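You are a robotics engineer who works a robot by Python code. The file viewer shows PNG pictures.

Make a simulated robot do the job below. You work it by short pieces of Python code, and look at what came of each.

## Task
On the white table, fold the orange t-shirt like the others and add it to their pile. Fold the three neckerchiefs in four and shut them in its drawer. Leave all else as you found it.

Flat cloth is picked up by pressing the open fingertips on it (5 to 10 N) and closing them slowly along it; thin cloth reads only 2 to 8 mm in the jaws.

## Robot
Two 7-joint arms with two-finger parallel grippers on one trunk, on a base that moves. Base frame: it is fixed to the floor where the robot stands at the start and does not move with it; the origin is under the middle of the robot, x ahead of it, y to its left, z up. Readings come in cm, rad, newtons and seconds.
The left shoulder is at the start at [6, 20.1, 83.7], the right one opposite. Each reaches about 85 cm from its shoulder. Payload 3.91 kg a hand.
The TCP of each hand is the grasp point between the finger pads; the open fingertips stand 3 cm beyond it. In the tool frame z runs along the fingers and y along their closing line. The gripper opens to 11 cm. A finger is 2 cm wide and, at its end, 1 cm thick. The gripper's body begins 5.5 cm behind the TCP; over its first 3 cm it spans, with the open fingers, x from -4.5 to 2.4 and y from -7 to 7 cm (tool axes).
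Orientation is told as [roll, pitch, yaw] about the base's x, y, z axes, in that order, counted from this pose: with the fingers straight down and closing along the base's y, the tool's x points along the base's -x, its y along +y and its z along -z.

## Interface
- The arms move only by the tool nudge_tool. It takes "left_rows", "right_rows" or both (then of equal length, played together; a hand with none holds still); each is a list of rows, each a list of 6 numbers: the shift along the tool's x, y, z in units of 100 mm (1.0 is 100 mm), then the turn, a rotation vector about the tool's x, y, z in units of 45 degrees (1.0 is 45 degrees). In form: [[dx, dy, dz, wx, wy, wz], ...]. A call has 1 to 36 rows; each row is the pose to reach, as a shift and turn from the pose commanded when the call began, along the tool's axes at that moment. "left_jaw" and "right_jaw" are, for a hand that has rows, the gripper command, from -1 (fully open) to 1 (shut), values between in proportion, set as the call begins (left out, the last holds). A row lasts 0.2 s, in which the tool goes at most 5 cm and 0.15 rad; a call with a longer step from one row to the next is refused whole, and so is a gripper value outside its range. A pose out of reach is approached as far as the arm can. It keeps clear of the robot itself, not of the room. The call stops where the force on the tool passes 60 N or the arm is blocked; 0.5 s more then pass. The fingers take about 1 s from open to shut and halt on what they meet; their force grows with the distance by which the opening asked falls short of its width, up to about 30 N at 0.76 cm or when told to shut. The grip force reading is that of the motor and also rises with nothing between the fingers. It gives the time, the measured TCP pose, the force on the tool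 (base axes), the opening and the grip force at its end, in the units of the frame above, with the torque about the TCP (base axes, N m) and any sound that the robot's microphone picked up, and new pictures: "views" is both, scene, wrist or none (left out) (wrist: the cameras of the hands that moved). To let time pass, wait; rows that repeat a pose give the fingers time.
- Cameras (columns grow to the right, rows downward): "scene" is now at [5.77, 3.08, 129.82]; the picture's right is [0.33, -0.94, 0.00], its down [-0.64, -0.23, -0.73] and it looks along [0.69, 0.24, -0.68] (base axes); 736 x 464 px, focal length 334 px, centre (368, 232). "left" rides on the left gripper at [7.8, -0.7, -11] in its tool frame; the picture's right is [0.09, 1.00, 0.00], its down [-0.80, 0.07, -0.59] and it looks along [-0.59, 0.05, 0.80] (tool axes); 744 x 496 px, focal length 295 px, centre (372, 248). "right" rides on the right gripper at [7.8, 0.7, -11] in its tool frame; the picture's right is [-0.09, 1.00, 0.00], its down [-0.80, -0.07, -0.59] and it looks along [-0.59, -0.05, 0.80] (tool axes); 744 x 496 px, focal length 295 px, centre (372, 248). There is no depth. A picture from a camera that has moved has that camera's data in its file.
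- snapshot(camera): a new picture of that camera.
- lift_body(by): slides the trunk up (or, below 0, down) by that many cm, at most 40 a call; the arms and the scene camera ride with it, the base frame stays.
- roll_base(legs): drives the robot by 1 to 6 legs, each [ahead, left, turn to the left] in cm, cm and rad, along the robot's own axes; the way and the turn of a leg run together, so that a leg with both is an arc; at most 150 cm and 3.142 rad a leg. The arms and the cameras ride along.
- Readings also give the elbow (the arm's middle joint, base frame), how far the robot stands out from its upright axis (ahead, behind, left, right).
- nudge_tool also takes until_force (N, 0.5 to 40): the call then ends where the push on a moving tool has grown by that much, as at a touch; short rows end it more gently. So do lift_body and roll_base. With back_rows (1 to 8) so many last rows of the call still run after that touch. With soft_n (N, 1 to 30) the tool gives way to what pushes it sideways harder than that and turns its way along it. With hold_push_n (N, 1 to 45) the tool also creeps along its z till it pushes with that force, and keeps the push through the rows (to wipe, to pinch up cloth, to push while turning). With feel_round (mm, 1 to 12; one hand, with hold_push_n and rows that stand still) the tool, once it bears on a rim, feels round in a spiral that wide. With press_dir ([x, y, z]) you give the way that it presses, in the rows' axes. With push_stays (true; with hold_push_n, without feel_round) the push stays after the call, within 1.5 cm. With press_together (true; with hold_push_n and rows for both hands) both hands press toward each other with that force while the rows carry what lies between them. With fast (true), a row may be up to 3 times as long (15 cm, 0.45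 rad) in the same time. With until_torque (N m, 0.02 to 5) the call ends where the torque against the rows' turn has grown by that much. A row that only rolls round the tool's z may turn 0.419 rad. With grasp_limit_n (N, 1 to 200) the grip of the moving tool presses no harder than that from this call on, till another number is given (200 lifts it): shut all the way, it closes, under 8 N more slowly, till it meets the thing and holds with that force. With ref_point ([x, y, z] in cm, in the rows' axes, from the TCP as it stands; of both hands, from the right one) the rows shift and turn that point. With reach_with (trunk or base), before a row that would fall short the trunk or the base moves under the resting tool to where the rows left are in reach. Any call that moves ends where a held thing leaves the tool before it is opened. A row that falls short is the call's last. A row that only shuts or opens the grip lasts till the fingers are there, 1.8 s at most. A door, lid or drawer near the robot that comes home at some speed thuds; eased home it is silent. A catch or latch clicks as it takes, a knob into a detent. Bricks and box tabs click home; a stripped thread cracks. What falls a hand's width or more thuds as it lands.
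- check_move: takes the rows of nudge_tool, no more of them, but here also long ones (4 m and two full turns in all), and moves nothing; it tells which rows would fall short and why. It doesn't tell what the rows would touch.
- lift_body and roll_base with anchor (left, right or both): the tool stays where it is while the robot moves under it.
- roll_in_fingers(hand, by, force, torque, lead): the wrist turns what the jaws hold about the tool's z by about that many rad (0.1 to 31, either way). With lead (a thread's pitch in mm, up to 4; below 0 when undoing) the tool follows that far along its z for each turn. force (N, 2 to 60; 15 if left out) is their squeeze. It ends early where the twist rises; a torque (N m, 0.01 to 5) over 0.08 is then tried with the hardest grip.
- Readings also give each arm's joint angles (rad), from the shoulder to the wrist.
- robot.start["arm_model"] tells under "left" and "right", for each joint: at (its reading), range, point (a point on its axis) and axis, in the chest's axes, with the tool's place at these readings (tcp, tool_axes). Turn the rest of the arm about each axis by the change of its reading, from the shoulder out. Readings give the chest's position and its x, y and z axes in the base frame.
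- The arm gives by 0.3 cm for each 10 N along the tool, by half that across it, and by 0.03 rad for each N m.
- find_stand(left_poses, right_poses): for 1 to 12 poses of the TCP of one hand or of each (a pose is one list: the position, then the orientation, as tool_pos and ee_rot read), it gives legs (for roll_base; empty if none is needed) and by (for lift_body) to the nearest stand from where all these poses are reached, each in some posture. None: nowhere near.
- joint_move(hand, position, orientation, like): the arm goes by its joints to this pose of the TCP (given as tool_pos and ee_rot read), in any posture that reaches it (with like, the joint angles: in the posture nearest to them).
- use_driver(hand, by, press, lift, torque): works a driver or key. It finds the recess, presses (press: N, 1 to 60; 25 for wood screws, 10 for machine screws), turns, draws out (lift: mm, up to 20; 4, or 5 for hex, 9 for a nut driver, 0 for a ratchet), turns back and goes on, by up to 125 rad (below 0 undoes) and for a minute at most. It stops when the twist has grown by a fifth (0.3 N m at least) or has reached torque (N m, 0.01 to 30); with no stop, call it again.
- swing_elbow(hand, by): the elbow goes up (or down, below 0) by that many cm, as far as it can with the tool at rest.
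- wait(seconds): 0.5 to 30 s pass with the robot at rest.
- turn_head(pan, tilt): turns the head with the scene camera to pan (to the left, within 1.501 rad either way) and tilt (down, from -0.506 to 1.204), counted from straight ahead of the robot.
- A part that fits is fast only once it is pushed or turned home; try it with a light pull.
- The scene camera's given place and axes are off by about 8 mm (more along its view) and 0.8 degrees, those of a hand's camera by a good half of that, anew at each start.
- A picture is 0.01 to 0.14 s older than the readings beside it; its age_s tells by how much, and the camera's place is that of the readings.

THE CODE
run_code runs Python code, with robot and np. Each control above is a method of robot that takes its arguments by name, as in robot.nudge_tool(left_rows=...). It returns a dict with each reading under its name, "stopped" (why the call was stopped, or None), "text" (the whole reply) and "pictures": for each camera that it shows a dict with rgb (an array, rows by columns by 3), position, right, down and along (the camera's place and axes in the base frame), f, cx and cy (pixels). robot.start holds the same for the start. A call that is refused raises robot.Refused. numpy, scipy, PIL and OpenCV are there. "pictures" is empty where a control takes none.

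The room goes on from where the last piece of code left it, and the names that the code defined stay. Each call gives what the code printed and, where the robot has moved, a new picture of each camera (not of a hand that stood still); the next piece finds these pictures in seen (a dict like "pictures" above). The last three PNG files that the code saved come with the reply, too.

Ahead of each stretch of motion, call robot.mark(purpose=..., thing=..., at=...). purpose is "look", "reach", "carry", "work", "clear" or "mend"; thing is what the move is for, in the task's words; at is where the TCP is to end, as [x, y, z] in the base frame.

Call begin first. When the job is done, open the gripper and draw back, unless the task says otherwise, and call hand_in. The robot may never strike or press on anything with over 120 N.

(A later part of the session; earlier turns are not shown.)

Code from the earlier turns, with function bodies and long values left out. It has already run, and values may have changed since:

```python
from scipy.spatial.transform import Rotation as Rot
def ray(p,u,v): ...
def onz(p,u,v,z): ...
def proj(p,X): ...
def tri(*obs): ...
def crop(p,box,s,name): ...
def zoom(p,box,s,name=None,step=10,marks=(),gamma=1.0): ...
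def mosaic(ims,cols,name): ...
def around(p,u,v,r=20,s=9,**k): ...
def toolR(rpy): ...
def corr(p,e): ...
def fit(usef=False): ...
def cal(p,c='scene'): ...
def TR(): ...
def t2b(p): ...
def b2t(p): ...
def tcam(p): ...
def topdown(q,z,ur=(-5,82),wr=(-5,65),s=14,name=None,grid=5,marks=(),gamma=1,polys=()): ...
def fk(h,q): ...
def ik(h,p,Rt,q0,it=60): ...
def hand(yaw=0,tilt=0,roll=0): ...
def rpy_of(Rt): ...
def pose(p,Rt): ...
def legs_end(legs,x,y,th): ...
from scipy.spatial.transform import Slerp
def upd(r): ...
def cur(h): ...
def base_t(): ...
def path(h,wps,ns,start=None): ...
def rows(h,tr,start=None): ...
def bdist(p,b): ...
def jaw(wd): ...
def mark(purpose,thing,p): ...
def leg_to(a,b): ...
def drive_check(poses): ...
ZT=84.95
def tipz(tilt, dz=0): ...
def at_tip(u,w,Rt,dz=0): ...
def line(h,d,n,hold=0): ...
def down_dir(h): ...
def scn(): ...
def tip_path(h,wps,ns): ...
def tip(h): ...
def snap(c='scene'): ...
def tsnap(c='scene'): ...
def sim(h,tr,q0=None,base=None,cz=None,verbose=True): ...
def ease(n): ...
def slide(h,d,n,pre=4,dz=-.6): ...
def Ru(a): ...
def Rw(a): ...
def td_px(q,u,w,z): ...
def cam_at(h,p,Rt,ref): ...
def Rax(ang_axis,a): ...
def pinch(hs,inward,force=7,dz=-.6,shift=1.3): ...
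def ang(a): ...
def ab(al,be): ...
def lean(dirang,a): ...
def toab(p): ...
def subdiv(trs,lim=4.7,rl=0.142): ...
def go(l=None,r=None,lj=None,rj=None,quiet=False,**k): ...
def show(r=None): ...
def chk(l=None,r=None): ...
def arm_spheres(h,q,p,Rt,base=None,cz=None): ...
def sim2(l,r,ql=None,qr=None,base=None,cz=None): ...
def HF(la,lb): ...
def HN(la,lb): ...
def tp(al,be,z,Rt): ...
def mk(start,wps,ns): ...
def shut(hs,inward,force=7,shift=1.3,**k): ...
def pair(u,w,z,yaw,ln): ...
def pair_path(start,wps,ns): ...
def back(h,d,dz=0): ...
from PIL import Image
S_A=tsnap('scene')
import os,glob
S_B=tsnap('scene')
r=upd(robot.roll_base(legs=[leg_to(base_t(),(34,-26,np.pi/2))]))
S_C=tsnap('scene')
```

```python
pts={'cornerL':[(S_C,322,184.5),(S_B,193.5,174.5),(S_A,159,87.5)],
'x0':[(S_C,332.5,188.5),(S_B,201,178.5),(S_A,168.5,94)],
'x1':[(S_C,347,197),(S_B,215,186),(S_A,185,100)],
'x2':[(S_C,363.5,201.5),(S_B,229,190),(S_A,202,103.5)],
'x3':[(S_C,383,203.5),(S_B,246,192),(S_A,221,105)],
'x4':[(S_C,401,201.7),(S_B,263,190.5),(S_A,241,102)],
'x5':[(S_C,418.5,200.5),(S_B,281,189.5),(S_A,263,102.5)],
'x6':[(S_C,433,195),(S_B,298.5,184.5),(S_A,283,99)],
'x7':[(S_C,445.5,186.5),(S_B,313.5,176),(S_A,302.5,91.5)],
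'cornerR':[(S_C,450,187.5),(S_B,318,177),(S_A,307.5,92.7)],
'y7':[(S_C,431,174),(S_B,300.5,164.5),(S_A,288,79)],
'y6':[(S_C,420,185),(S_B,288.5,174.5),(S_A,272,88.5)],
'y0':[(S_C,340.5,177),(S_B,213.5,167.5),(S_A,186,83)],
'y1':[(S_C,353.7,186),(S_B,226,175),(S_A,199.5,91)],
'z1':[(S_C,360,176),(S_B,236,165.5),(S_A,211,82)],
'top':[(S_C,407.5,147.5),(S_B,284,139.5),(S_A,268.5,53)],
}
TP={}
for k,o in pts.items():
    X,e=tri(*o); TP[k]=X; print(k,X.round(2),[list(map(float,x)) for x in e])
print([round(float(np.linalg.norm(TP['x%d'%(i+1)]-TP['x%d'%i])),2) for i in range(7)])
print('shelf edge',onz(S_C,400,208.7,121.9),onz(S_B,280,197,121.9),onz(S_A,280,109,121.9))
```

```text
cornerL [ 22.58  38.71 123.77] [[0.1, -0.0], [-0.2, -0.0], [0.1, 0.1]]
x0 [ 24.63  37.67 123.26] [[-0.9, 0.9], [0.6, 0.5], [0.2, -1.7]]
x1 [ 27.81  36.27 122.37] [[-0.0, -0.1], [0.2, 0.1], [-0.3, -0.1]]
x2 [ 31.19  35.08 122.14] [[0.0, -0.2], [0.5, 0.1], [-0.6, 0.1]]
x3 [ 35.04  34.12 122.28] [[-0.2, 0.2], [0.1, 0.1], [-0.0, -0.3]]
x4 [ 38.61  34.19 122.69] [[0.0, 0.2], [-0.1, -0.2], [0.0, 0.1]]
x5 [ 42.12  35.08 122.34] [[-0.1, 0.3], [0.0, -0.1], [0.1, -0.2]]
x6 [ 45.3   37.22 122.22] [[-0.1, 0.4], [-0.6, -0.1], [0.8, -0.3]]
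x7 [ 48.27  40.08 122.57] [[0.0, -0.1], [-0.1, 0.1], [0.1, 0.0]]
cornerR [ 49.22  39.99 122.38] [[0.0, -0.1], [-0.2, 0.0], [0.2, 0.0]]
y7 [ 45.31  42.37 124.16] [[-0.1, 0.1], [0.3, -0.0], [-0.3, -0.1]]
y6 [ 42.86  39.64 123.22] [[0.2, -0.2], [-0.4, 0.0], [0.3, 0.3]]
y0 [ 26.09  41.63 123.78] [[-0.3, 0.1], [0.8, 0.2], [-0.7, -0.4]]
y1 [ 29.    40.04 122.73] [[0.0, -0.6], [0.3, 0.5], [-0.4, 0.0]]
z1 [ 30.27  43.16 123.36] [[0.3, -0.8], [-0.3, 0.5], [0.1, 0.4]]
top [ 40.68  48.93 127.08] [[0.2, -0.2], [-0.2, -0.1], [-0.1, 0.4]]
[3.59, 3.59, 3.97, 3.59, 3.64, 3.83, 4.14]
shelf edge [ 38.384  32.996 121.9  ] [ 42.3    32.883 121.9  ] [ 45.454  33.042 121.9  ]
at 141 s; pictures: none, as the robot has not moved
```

```python
ZS=121.9
def hq(inner,leanin=0,tiltx=0,flip=False,h='left'):
    """hand whose closing line points to 'inner' (deg from +u); leanin: fingers toward inner; tiltx: lean about the closing line toward +w side"""
    yaw=inner if np.cos(np.radians(inner))>=0 else inner-180
    if flip: yaw+=180
    side=inner+90 if np.sin(np.radians(inner+90))>=0 else inner-90
    return lean(side,tiltx)@lean(inner,leanin)@hand(yaw)
def tp(u,w,z,Rt): return (np.array([u,w,z])-Rt@[0,0,3.0],Rt)
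for flip in (False,True):
  for tx in (15,25):
    RL=hq(20,2,tx,flip); RR=hq(165,2,tx,flip)
    l=path('left',[tp(21,24,ZS+13,RL),tp(24,39,ZS+7,RL),tp(24,39,ZS,RL)],[10,6,4])
    r=path('right',[tp(50,24,ZS+13,RR),tp(48,40,ZS+7,RR),tp(48,40,ZS,RR)],[10,6,4])
    print(flip,tx); sim2(l,r)
```

```text
False 15
left ikerr 10.96 reach 41..65 dq 0.26 j6 1.41..1.98 {} q [-0.44  0.92 -0.18  0.52 -0.32  1.59  0.61]
right ikerr 10.72 reach 41..65 dq 0.35 j6 1.41..1.98 {} q [-0.33  0.87 -0.14  0.54 -0.32  1.57  0.44]
arms (5.7, 'wr', 'wr', 14) j7 [-0.44 -0.49] [0.72 0.56]
False 25
left ikerr 0.00 reach 41..63 dq 0.15 j6 1.34..1.62 {} q [-0.44  0.77 -0.01  0.84 -0.59  1.34  0.77]
right ikerr 0.00 reach 41..63 dq 0.15 j6 1.28..1.56 {} q [-0.33  0.71 -0.02  0.88 -0.53  1.28  0.58]
arms (7.3, 'bo', 'bo', 15) j7 [-0.44 -0.49] [0.82 0.65]
True 15
left ikerr 10.86 reach 41..65 dq 0.27 j6 1.42..1.98 {} q [-0.41  0.92 -0.05  0.52 -0.43  1.6  -2.51]
right ikerr 10.16 reach 41..65 dq 0.35 j6 1.42..1.98 {} q [-0.31  0.87 -0.04  0.54 -0.4   1.57 -2.68]
arms (3.7, 'wr', 'wr', 14) j7 [-2.73 -2.88] [-0.75 -0.8 ]
True 25
left ikerr 0.00 reach 41..63 dq 0.18 j6 1.36..1.67 {} q [-0.38  0.77  0.12  0.84 -0.68  1.36 -2.34]
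right ikerr 0.00 reach 41..63 dq 0.20 j6 1.29..1.62 {} q [-0.3   0.71  0.05  0.88 -0.58  1.29 -2.54]
arms (6.2, 'bo', 'bo', 15) j7 [-2.48 -2.65] [-0.73 -0.78]
at 141 s; pictures: none, as the robot has not moved
```

```python
RL=hq(18,2,28); RR=hq(168,2,28)
gL=np.array([23.8,39.0,ZS+.5]); gR=np.array([48.0,40.6,ZS+.5])
l=path('left',[tp(19,22,ZS+7.5,Slerp([0,1],Rot.from_matrix([cur('left')[1],RL]))(.65).as_matrix()),tp(*(gL-RL[:,2]*7),RL)],[8,6])
r=path('right',[tp(52,23,ZS+7.5,Slerp([0,1],Rot.from_matrix([cur('right')[1],RR]))(.65).as_matrix()),tp(*(gR-RR[:,2]*7),RR)],[8,6])
sim2(l,r); print(min((p+R@[0,0,3])[2] for p,R in l if p[1]>27))
mark('reach','teal neckerchief',l[-1][0])
go(l,r,lj=jaw(4.0),rj=jaw(4.0))
TL1=tsnap('left');TR1=tsnap('right')
zoom(TL1,(200,40,560,300),4,'a.png',20);zoom(TR1,(200,40,560,300),4,'b.png',20)
```

```text
left ikerr 0.00 reach 40..59 dq 0.13 j6 1.36..1.43 {} q [-0.55  0.67 -0.09  0.84 -0.56  1.41  0.73]
right ikerr 0.00 reach 40..59 dq 0.12 j6 1.33..1.42 {} q [-0.45  0.61 -0.13  0.86 -0.47  1.35  0.5 ]
arms (6.4, 'bo', 'bo', 13) j7 [-0.48 -0.54] [0.73 0.5 ]
128.57686807529262
left tip [24.52 35.87 43.62] ytr [18. 28. -2.] F [ 0.2 -0.3  0.2] jaw 3.96 0.1 elb [ 14.  -3. 142.] q [-0.55  0.65 -0.08  0.86 -0.57  1.41  0.74]
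right tip [47.6  37.35 43.6 ] ytr [-12.  28.   2.] F [-0.1  0.3 -0.3] jaw 4.0 0.0 elb [ 55.  -3. 143.] q [-0.45  0.59 -0.11  0.88 -0.48  1.35  0.51]
t 145.0 base [ 33.437 -26.077   1.576] chest z 113.54
at 145 s; pictures: scene, right, left, a.png, b.png
```

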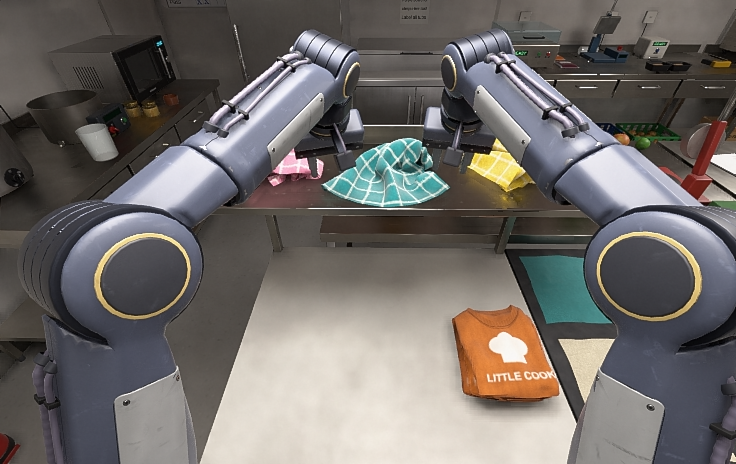

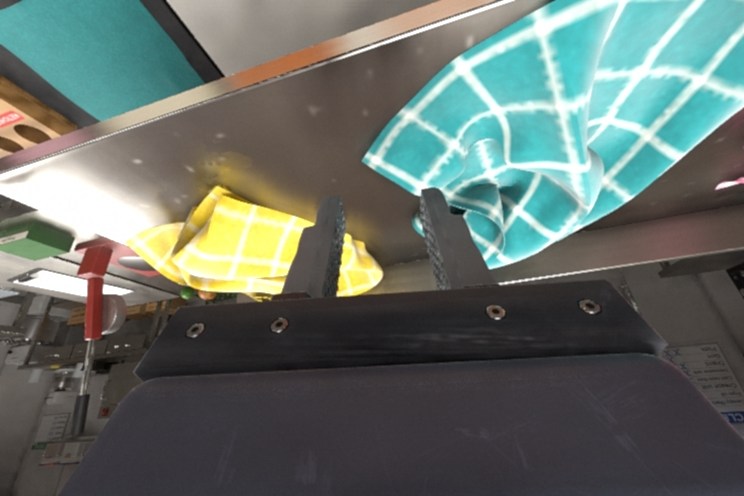

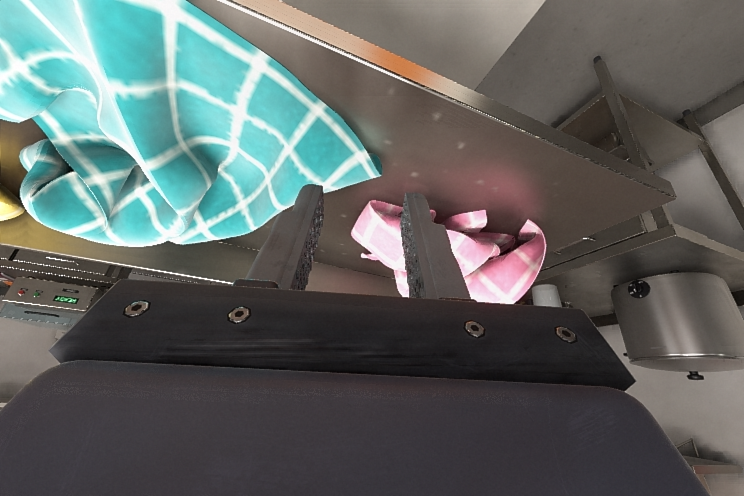

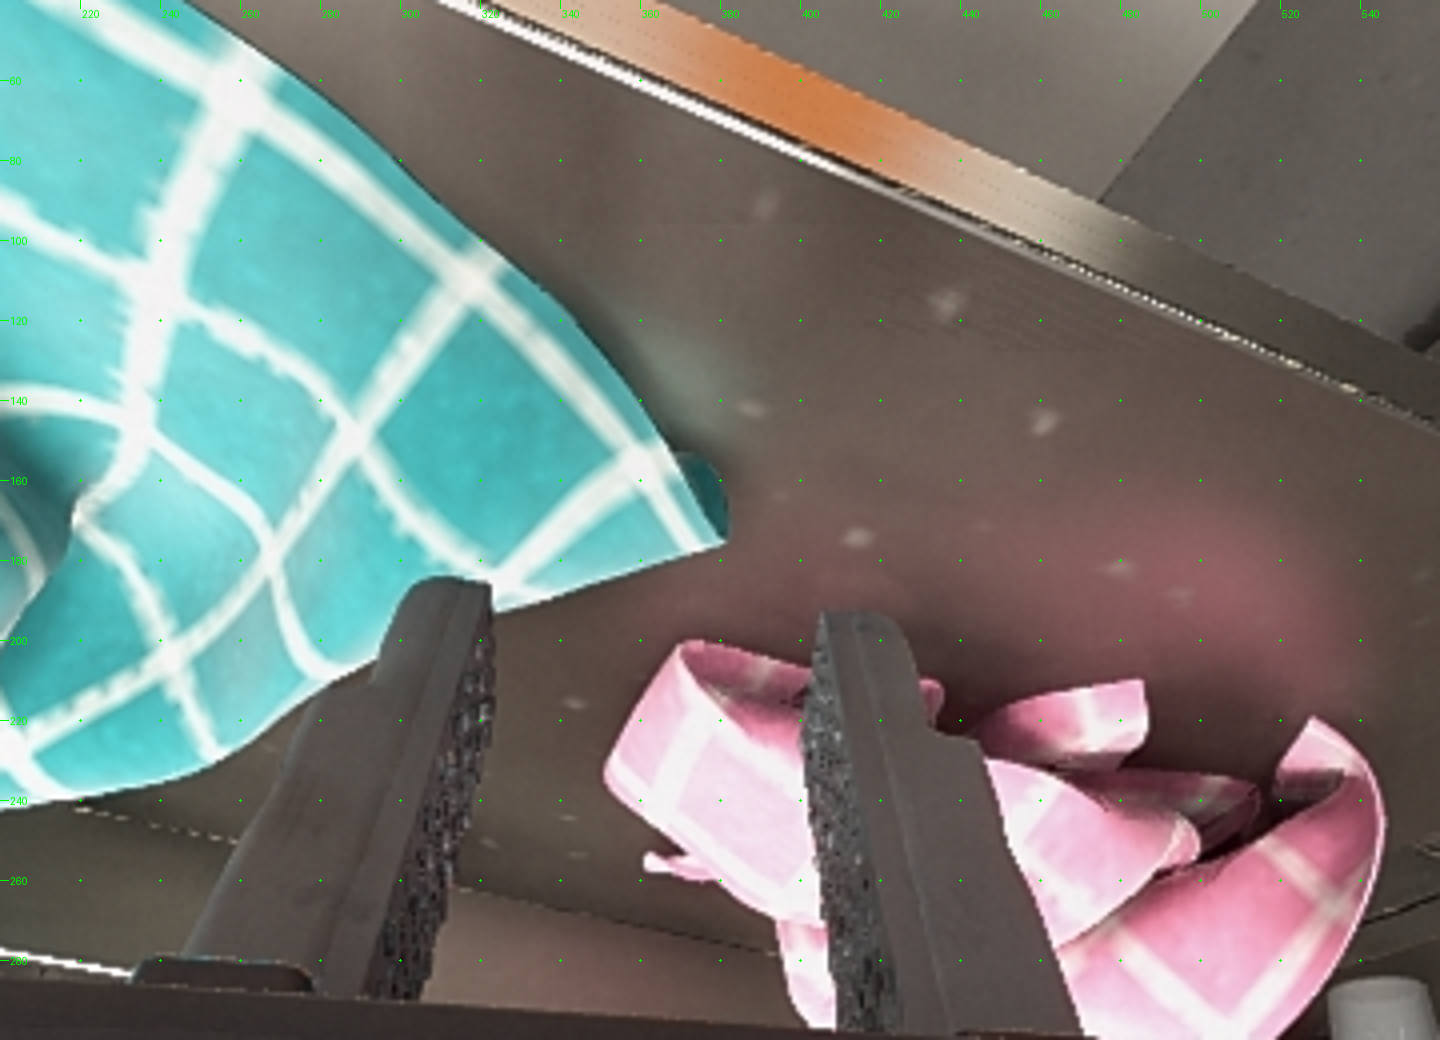

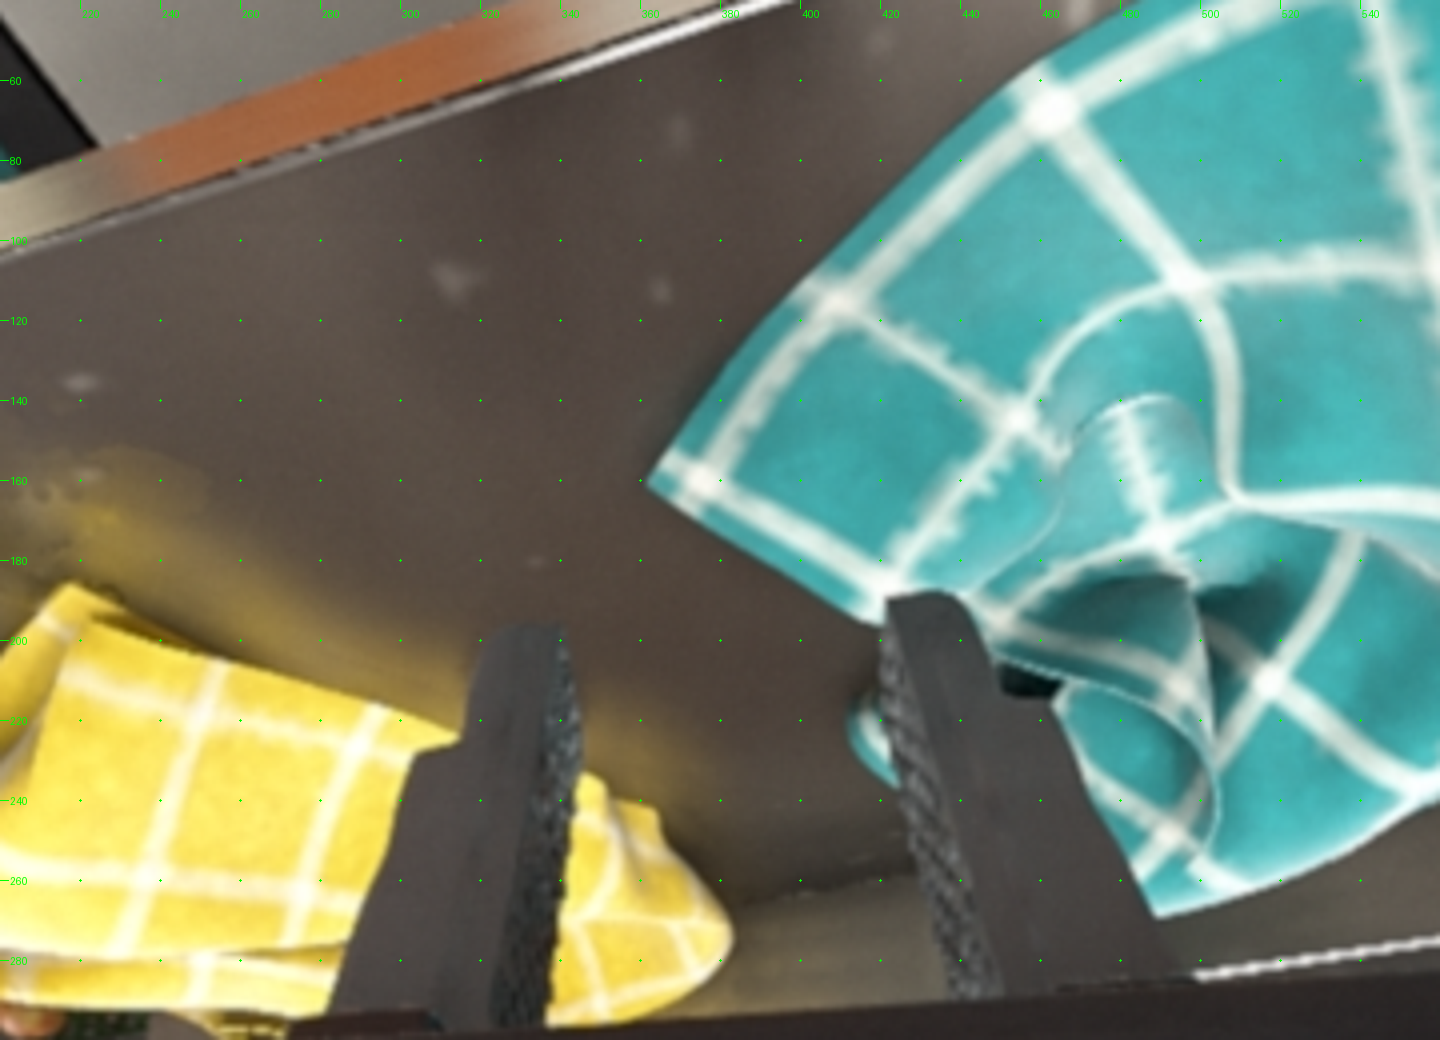

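```python
ex={'cornerR':(361.5,160.5),'x7':(375.5,160),'x6':(409,115),'y7':(421,186),'y6':(454,144),'x5':(462,68)}
for k,v in ex.items():
    X,e=tri(*pts[k],(TR1,*v)); print(k,X.round(2),[list(map(float,x)) for x in e], onz(TR1,*v,TP[k][2]).round(2))
for k,v in {'x0':(360,157),'x1':(319,111),'x2':(260,66),'cornerL':(381.5,175.5)}.items():
    X,e=tri(*pts[k],(TL1,*v)); print(k,X.round(2),[list(map(float,x)) for x in e])
topdown(TR1,122.3,(38,56),(32,48),55,'a.png',grid=1)
```

```text
cornerR [ 49.24  40.08 122.36] [[0.0, -0.2], [-0.1, -0.1], [0.4, -0.0], [0.5, -1.4]] [ 49.31  40.18 122.38]
x7 [ 48.27  40.2  122.54] [[-0.1, -0.3], [0.0, -0.1], [0.2, -0.0], [0.1, -1.2]] [ 48.3   40.29 122.57]
x6 [ 45.3   37.48 122.13] [[-0.3, 0.0], [-0.3, -0.4], [1.2, -0.2], [1.0, -2.8]] [ 45.39  37.59 122.22]
y7 [ 45.38  42.26 124.21] [[0.3, 0.2], [0.5, 0.0], [-0.1, -0.3], [2.1, -0.5]] [ 45.54  42.33 124.16]
y6 [ 42.86  39.85 123.15] [[0.0, -0.5], [-0.2, -0.2], [0.6, 0.2], [0.9, -2.2]] [ 42.93  39.96 123.22]
x5 [ 42.11  35.41 122.2 ] [[-0.5, -0.0], [0.4, -0.4], [0.6, -0.1], [1.6, -3.4]] [ 42.22  35.47 122.34]
x0 [ 24.51  38.06 123.15] [[-1.2, 0.3], [0.9, -0.0], [0.9, -1.8], [2.6, -3.7]]
x1 [ 27.76  36.52 122.31] [[-0.2, -0.5], [0.5, -0.3], [0.2, -0.1], [2.4, -2.9]]
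x2 [ 31.2   35.24 122.13] [[0.0, -0.5], [0.7, -0.3], [-0.2, -0.2], [3.2, -3.2]]
cornerL [ 22.64  38.72 123.78] [[0.4, -0.1], [0.1, -0.1], [0.5, -0.0], [2.5, -0.4]]
at 145 s; pictures: a.png
```

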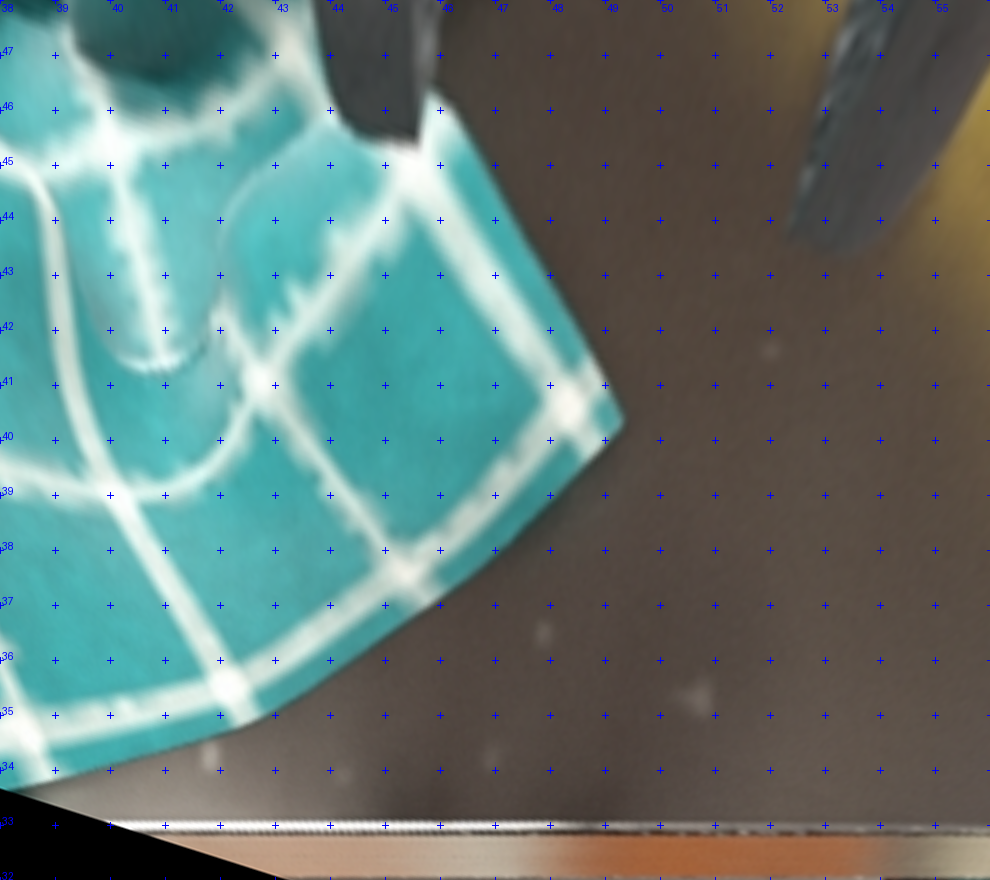

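```python
def down_dir(h): return [float(x) for x in cur(h)[1].T@[0,0,-1.]]
RR=hq(176,1.5,27)
r=path('right',[tp(48.1,39.9,ZS+3.2,RR),tp(48.15,40.5,ZS+.85,RR)],[3,3])
sim('right',r)
mark('reach','teal neckerchief',r[-1][0])
go(None,r,quiet=True)
go(None,line('right',[0,0,-.45],1,4),hold_push_n=7,press_dir=down_dir('right'))
a=tsnap('right')
shut(['right'],{'right':np.array([-1,.07])},shift=1.3,press_dir=down_dir('right'))
b=tsnap('right')
zoom(a,(240,100,520,300),4,'a.png',20);zoom(b,(240,100,520,300),4,'b.png',20)
```

```text
right ikerr 0.00 reach 59..59 dq 0.07 j6 1.21..1.32 {} q [-0.33  0.68 -0.07  0.9  -0.43  1.21  0.35]
left tip [24.52 35.88 43.59] ytr [18. 28. -2.] F [-0.1 -0.3  0.1] jaw 3.96 0.1 elb [ 14.  -3. 142.] q [-0.55  0.65 -0.08  0.86 -0.57  1.41  0.74]
right tip [48.17 40.54 37.57] ytr [-4. 28.  2.] F [-0.6  1.5  6.6] jaw 4.0 0.1 elb [ 56.  -1. 141.] q [-0.34  0.65 -0.07  0.94 -0.43  1.18  0.35]
t 148.0 base [ 33.437 -26.077   1.576] chest z 113.54
left tip [24.51 35.86 43.61] ytr [18. 28. -2.] F [-0.  -0.5 -0.3] jaw 3.96 0.1 elb [ 14.  -3. 142.] q [-0.55  0.65 -0.08  0.86 -0.57  1.41  0.74]
right tip [46.81 40.61 37.59] ytr [-4. 27.  2.] F [-0.6 -0.5  6. ] jaw 2.18 0.3 elb [ 56.  -0. 141.] q [-0.36  0.67 -0.07  0.92 -0.43  1.19  0.38]
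t 149.7 base [ 33.437 -26.077   1.576] chest z 113.54
at 150 s; pictures: scene, right, a.png, b.png
```

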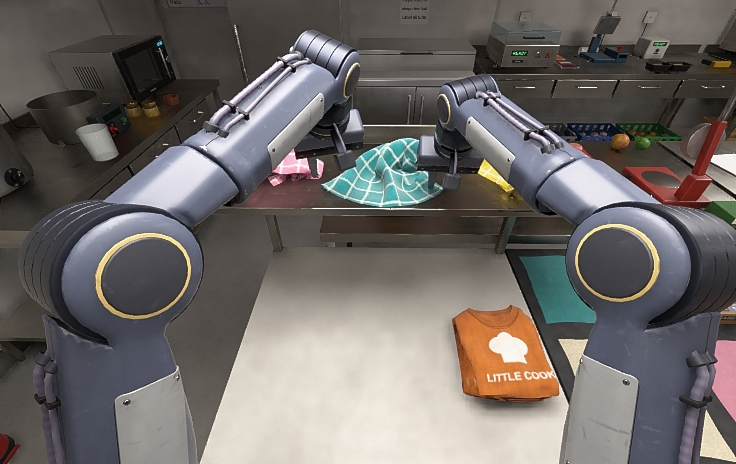

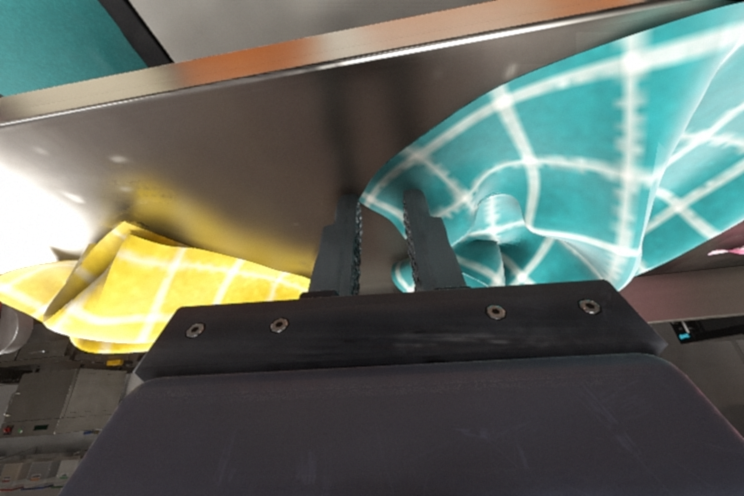

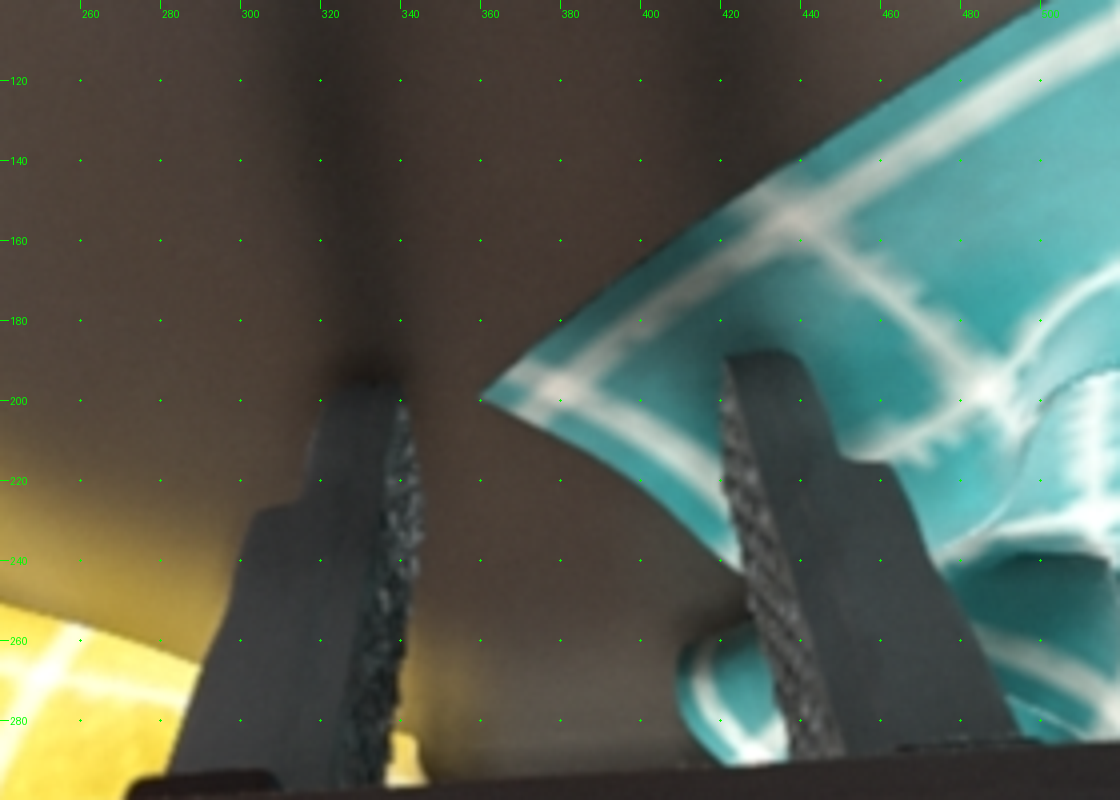

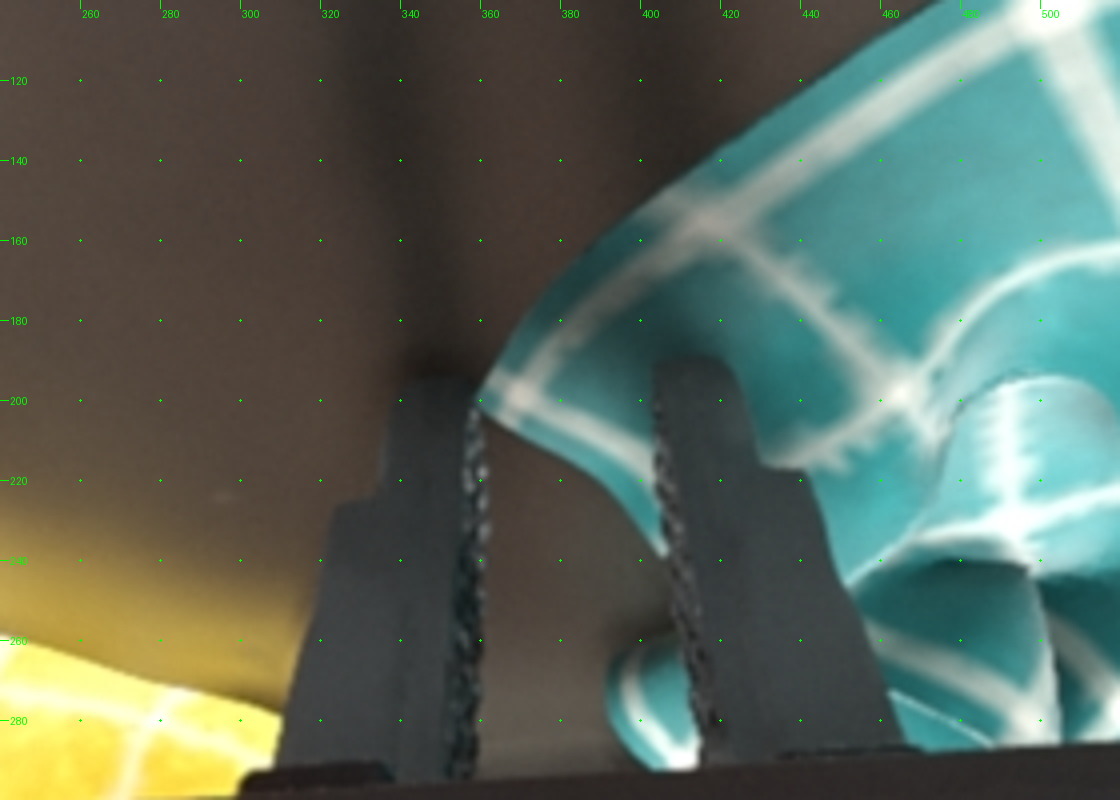

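```python
go(None,line('right',[-.2,0,0],2,3),rj=1,hold_push_n=7,press_dir=down_dir('right'),grasp_limit_n=7.5)
b=tsnap('right')
zoom(b,(240,100,520,300),4,'b.png',20)
```

```text
left tip [24.53 35.86 43.61] ytr [18. 28. -2.] F [-0.1 -0.4 -0.1] jaw 3.96 0.1 elb [ 14.  -3. 142.] q [-0.55  0.65 -0.08  0.86 -0.57  1.41  0.74]
right tip [46.67 40.63 37.6 ] ytr [-4. 27.  2.] F [-0.2  0.3  7.1] jaw 0.18 19.6 elb [ 56.  -0. 141.] q [-0.36  0.68 -0.07  0.92 -0.43  1.2   0.37]
t 151.0 base [ 33.446 -26.082   1.576] chest z 113.54
at 151 s; pictures: scene, right, b.png
```

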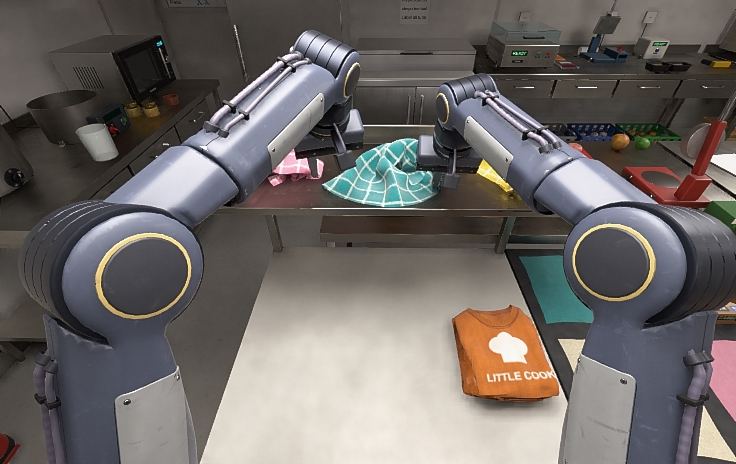

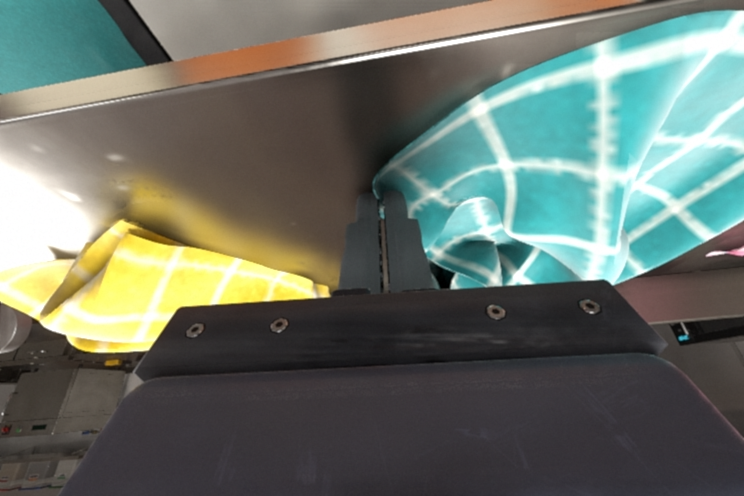

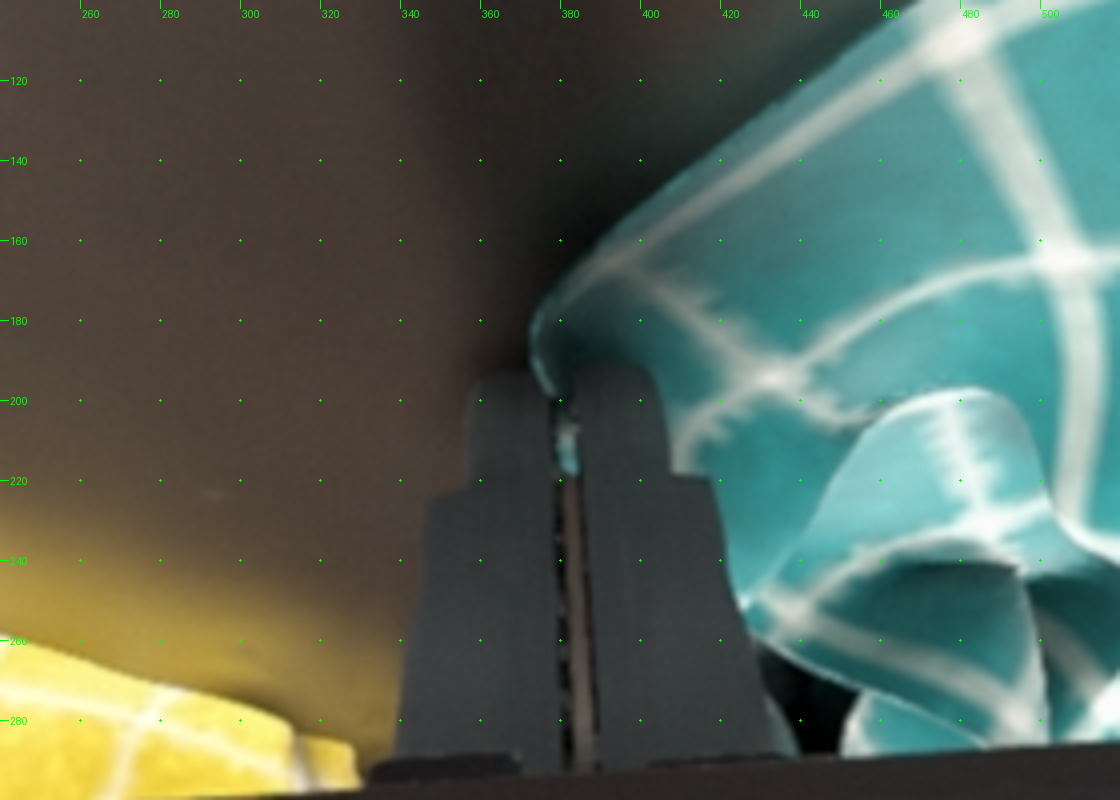

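```python
def sl(Ra,Rb,k): return Slerp([0,1],Rot.from_matrix([Ra,Rb]))(k).as_matrix()
RRh=hq(100,15,0)
R0r=cur('right')[1];R0l=cur('left')[1]
r=path('right',[tp(46.5,37,128,sl(R0r,RRh,.1)),tp(45,26,135,sl(R0r,RRh,.5)),tp(43,14,134,RRh)],[4,7,9])
for RLh in (hand(90,-55),hand(-90,55),hand(70,-50)):
    l=path('left',[tp(21,27,129,sl(R0l,RLh,.15)),tp(16,17,122,sl(R0l,RLh,.55)),tp(17,13,111,RLh)],[4,7,9])
    sim2(l,r)
```

```text
left ikerr 0.00 reach 38..58 dq 0.07 j6 1.31..1.50 {} q [ 0.06  0.28 -0.29  1.88  0.67  1.31  0.93]
right ikerr 0.00 reach 52..59 dq 0.10 j6 1.25..1.67 {} q [-0.86  0.18 -0.2   1.27 -0.36  1.67  1.98]
arms (8.6, 'bo', 'bo', 0) j7 [0.77 0.4 ] [1.05 1.98]
left ikerr 0.00 reach 37..57 dq 0.24 j6 0.88..1.34 {} q [-0.07  0.29 -0.45  1.88  0.71  1.34 -2.25]
right ikerr 0.00 reach 52..59 dq 0.10 j6 1.25..1.67 {} q [-0.86  0.18 -0.2   1.27 -0.36  1.67  1.98]
arms (9.0, 'bo', 'bo', 0) j7 [-2.25  0.4 ] [0.7  1.98]
left ikerr 0.00 reach 43..58 dq 0.07 j6 1.44..1.56 {} q [ 0.03  0.4  -0.22  1.68  0.47  1.5   0.88]
right ikerr 0.00 reach 52..59 dq 0.10 j6 1.25..1.67 {} q [-0.86  0.18 -0.2   1.27 -0.36  1.67  1.98]
arms (8.6, 'bo', 'bo', 0) j7 [0.76 0.4 ] [0.95 1.98]
at 151 s; pictures: none, as the robot has not moved
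```

```python
RLh=hand(90,-55)
l=path('left',[tp(21,27,129,sl(R0l,RLh,.15)),tp(16,17,122,sl(R0l,RLh,.55)),tp(18,13,110,RLh)],[4,7,9])
mark('carry','teal neckerchief',r[-1][0])
go(l+[l[-1]]*3,r+[r[-1]]*3,rj=1,grasp_limit_n=20)
a=tsnap('scene');b=tsnap('left')
zoom(a,(280,120,520,420),3.6,'a.png',20)
```

```text
left tip [18.13 12.96 25.  ] ytr [ 90. -55.  -1.] F [-0.  -0.1  0.3] jaw 3.96 0.1 elb [  2. -11. 144.] q [ 0.04  0.28 -0.3   1.93  0.69  1.26  0.9 ]
right tip [42.78 14.01 48.68] ytr [-80.   0.  14.] F [-0.   0.4 -0.3] jaw 0.15 19.1 elb [ 61. -16. 146.] q [-0.87  0.18 -0.2   1.28 -0.36  1.67  1.99]
t 156.5 base [ 33.437 -26.077   1.576] chest z 113.54
at 156 s; pictures: scene, right, left, a.png
```

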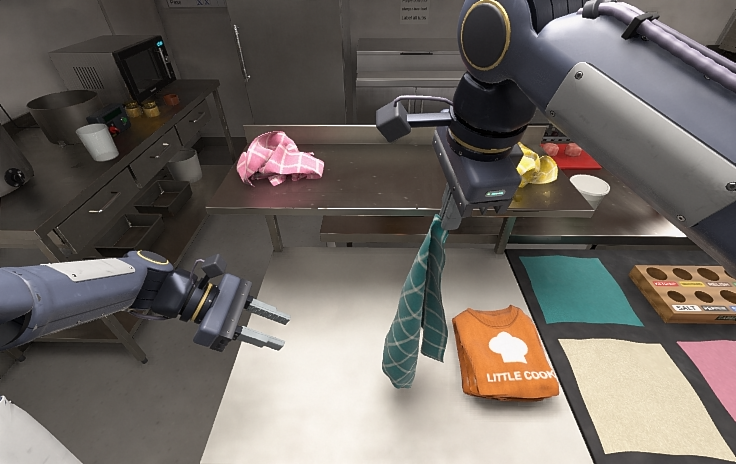

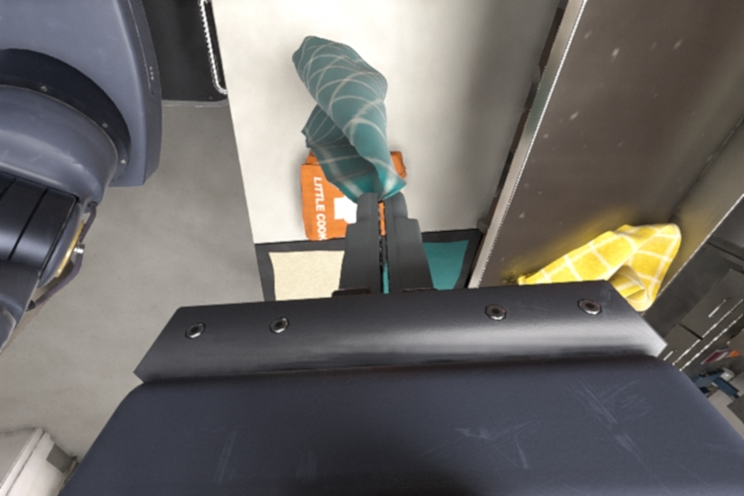

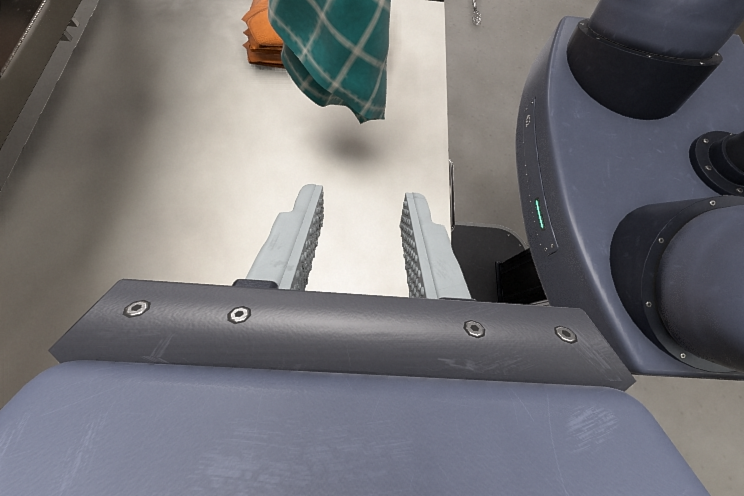

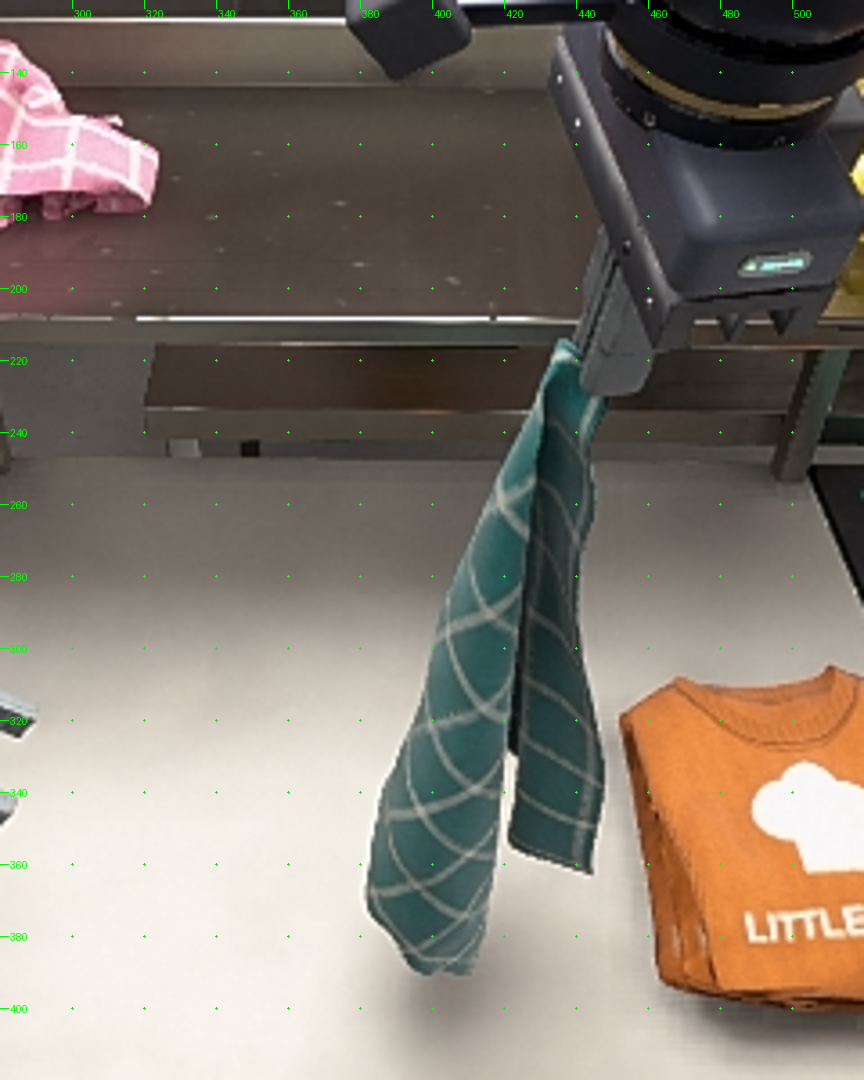

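```python
H_S=tsnap('scene');H_L=tsnap('left');H_R=tsnap('right')
zoom(H_S,(350,200,480,410),6,'a.png',10,gamma=.7)
zoom(H_L,(220,0,440,150),6,'b.png',10,gamma=.7)
zoom(H_R,(270,20,440,220),6,'c.png',10,gamma=.7)
```

```text
at 159 s; pictures: a.png, b.png, c.png
```

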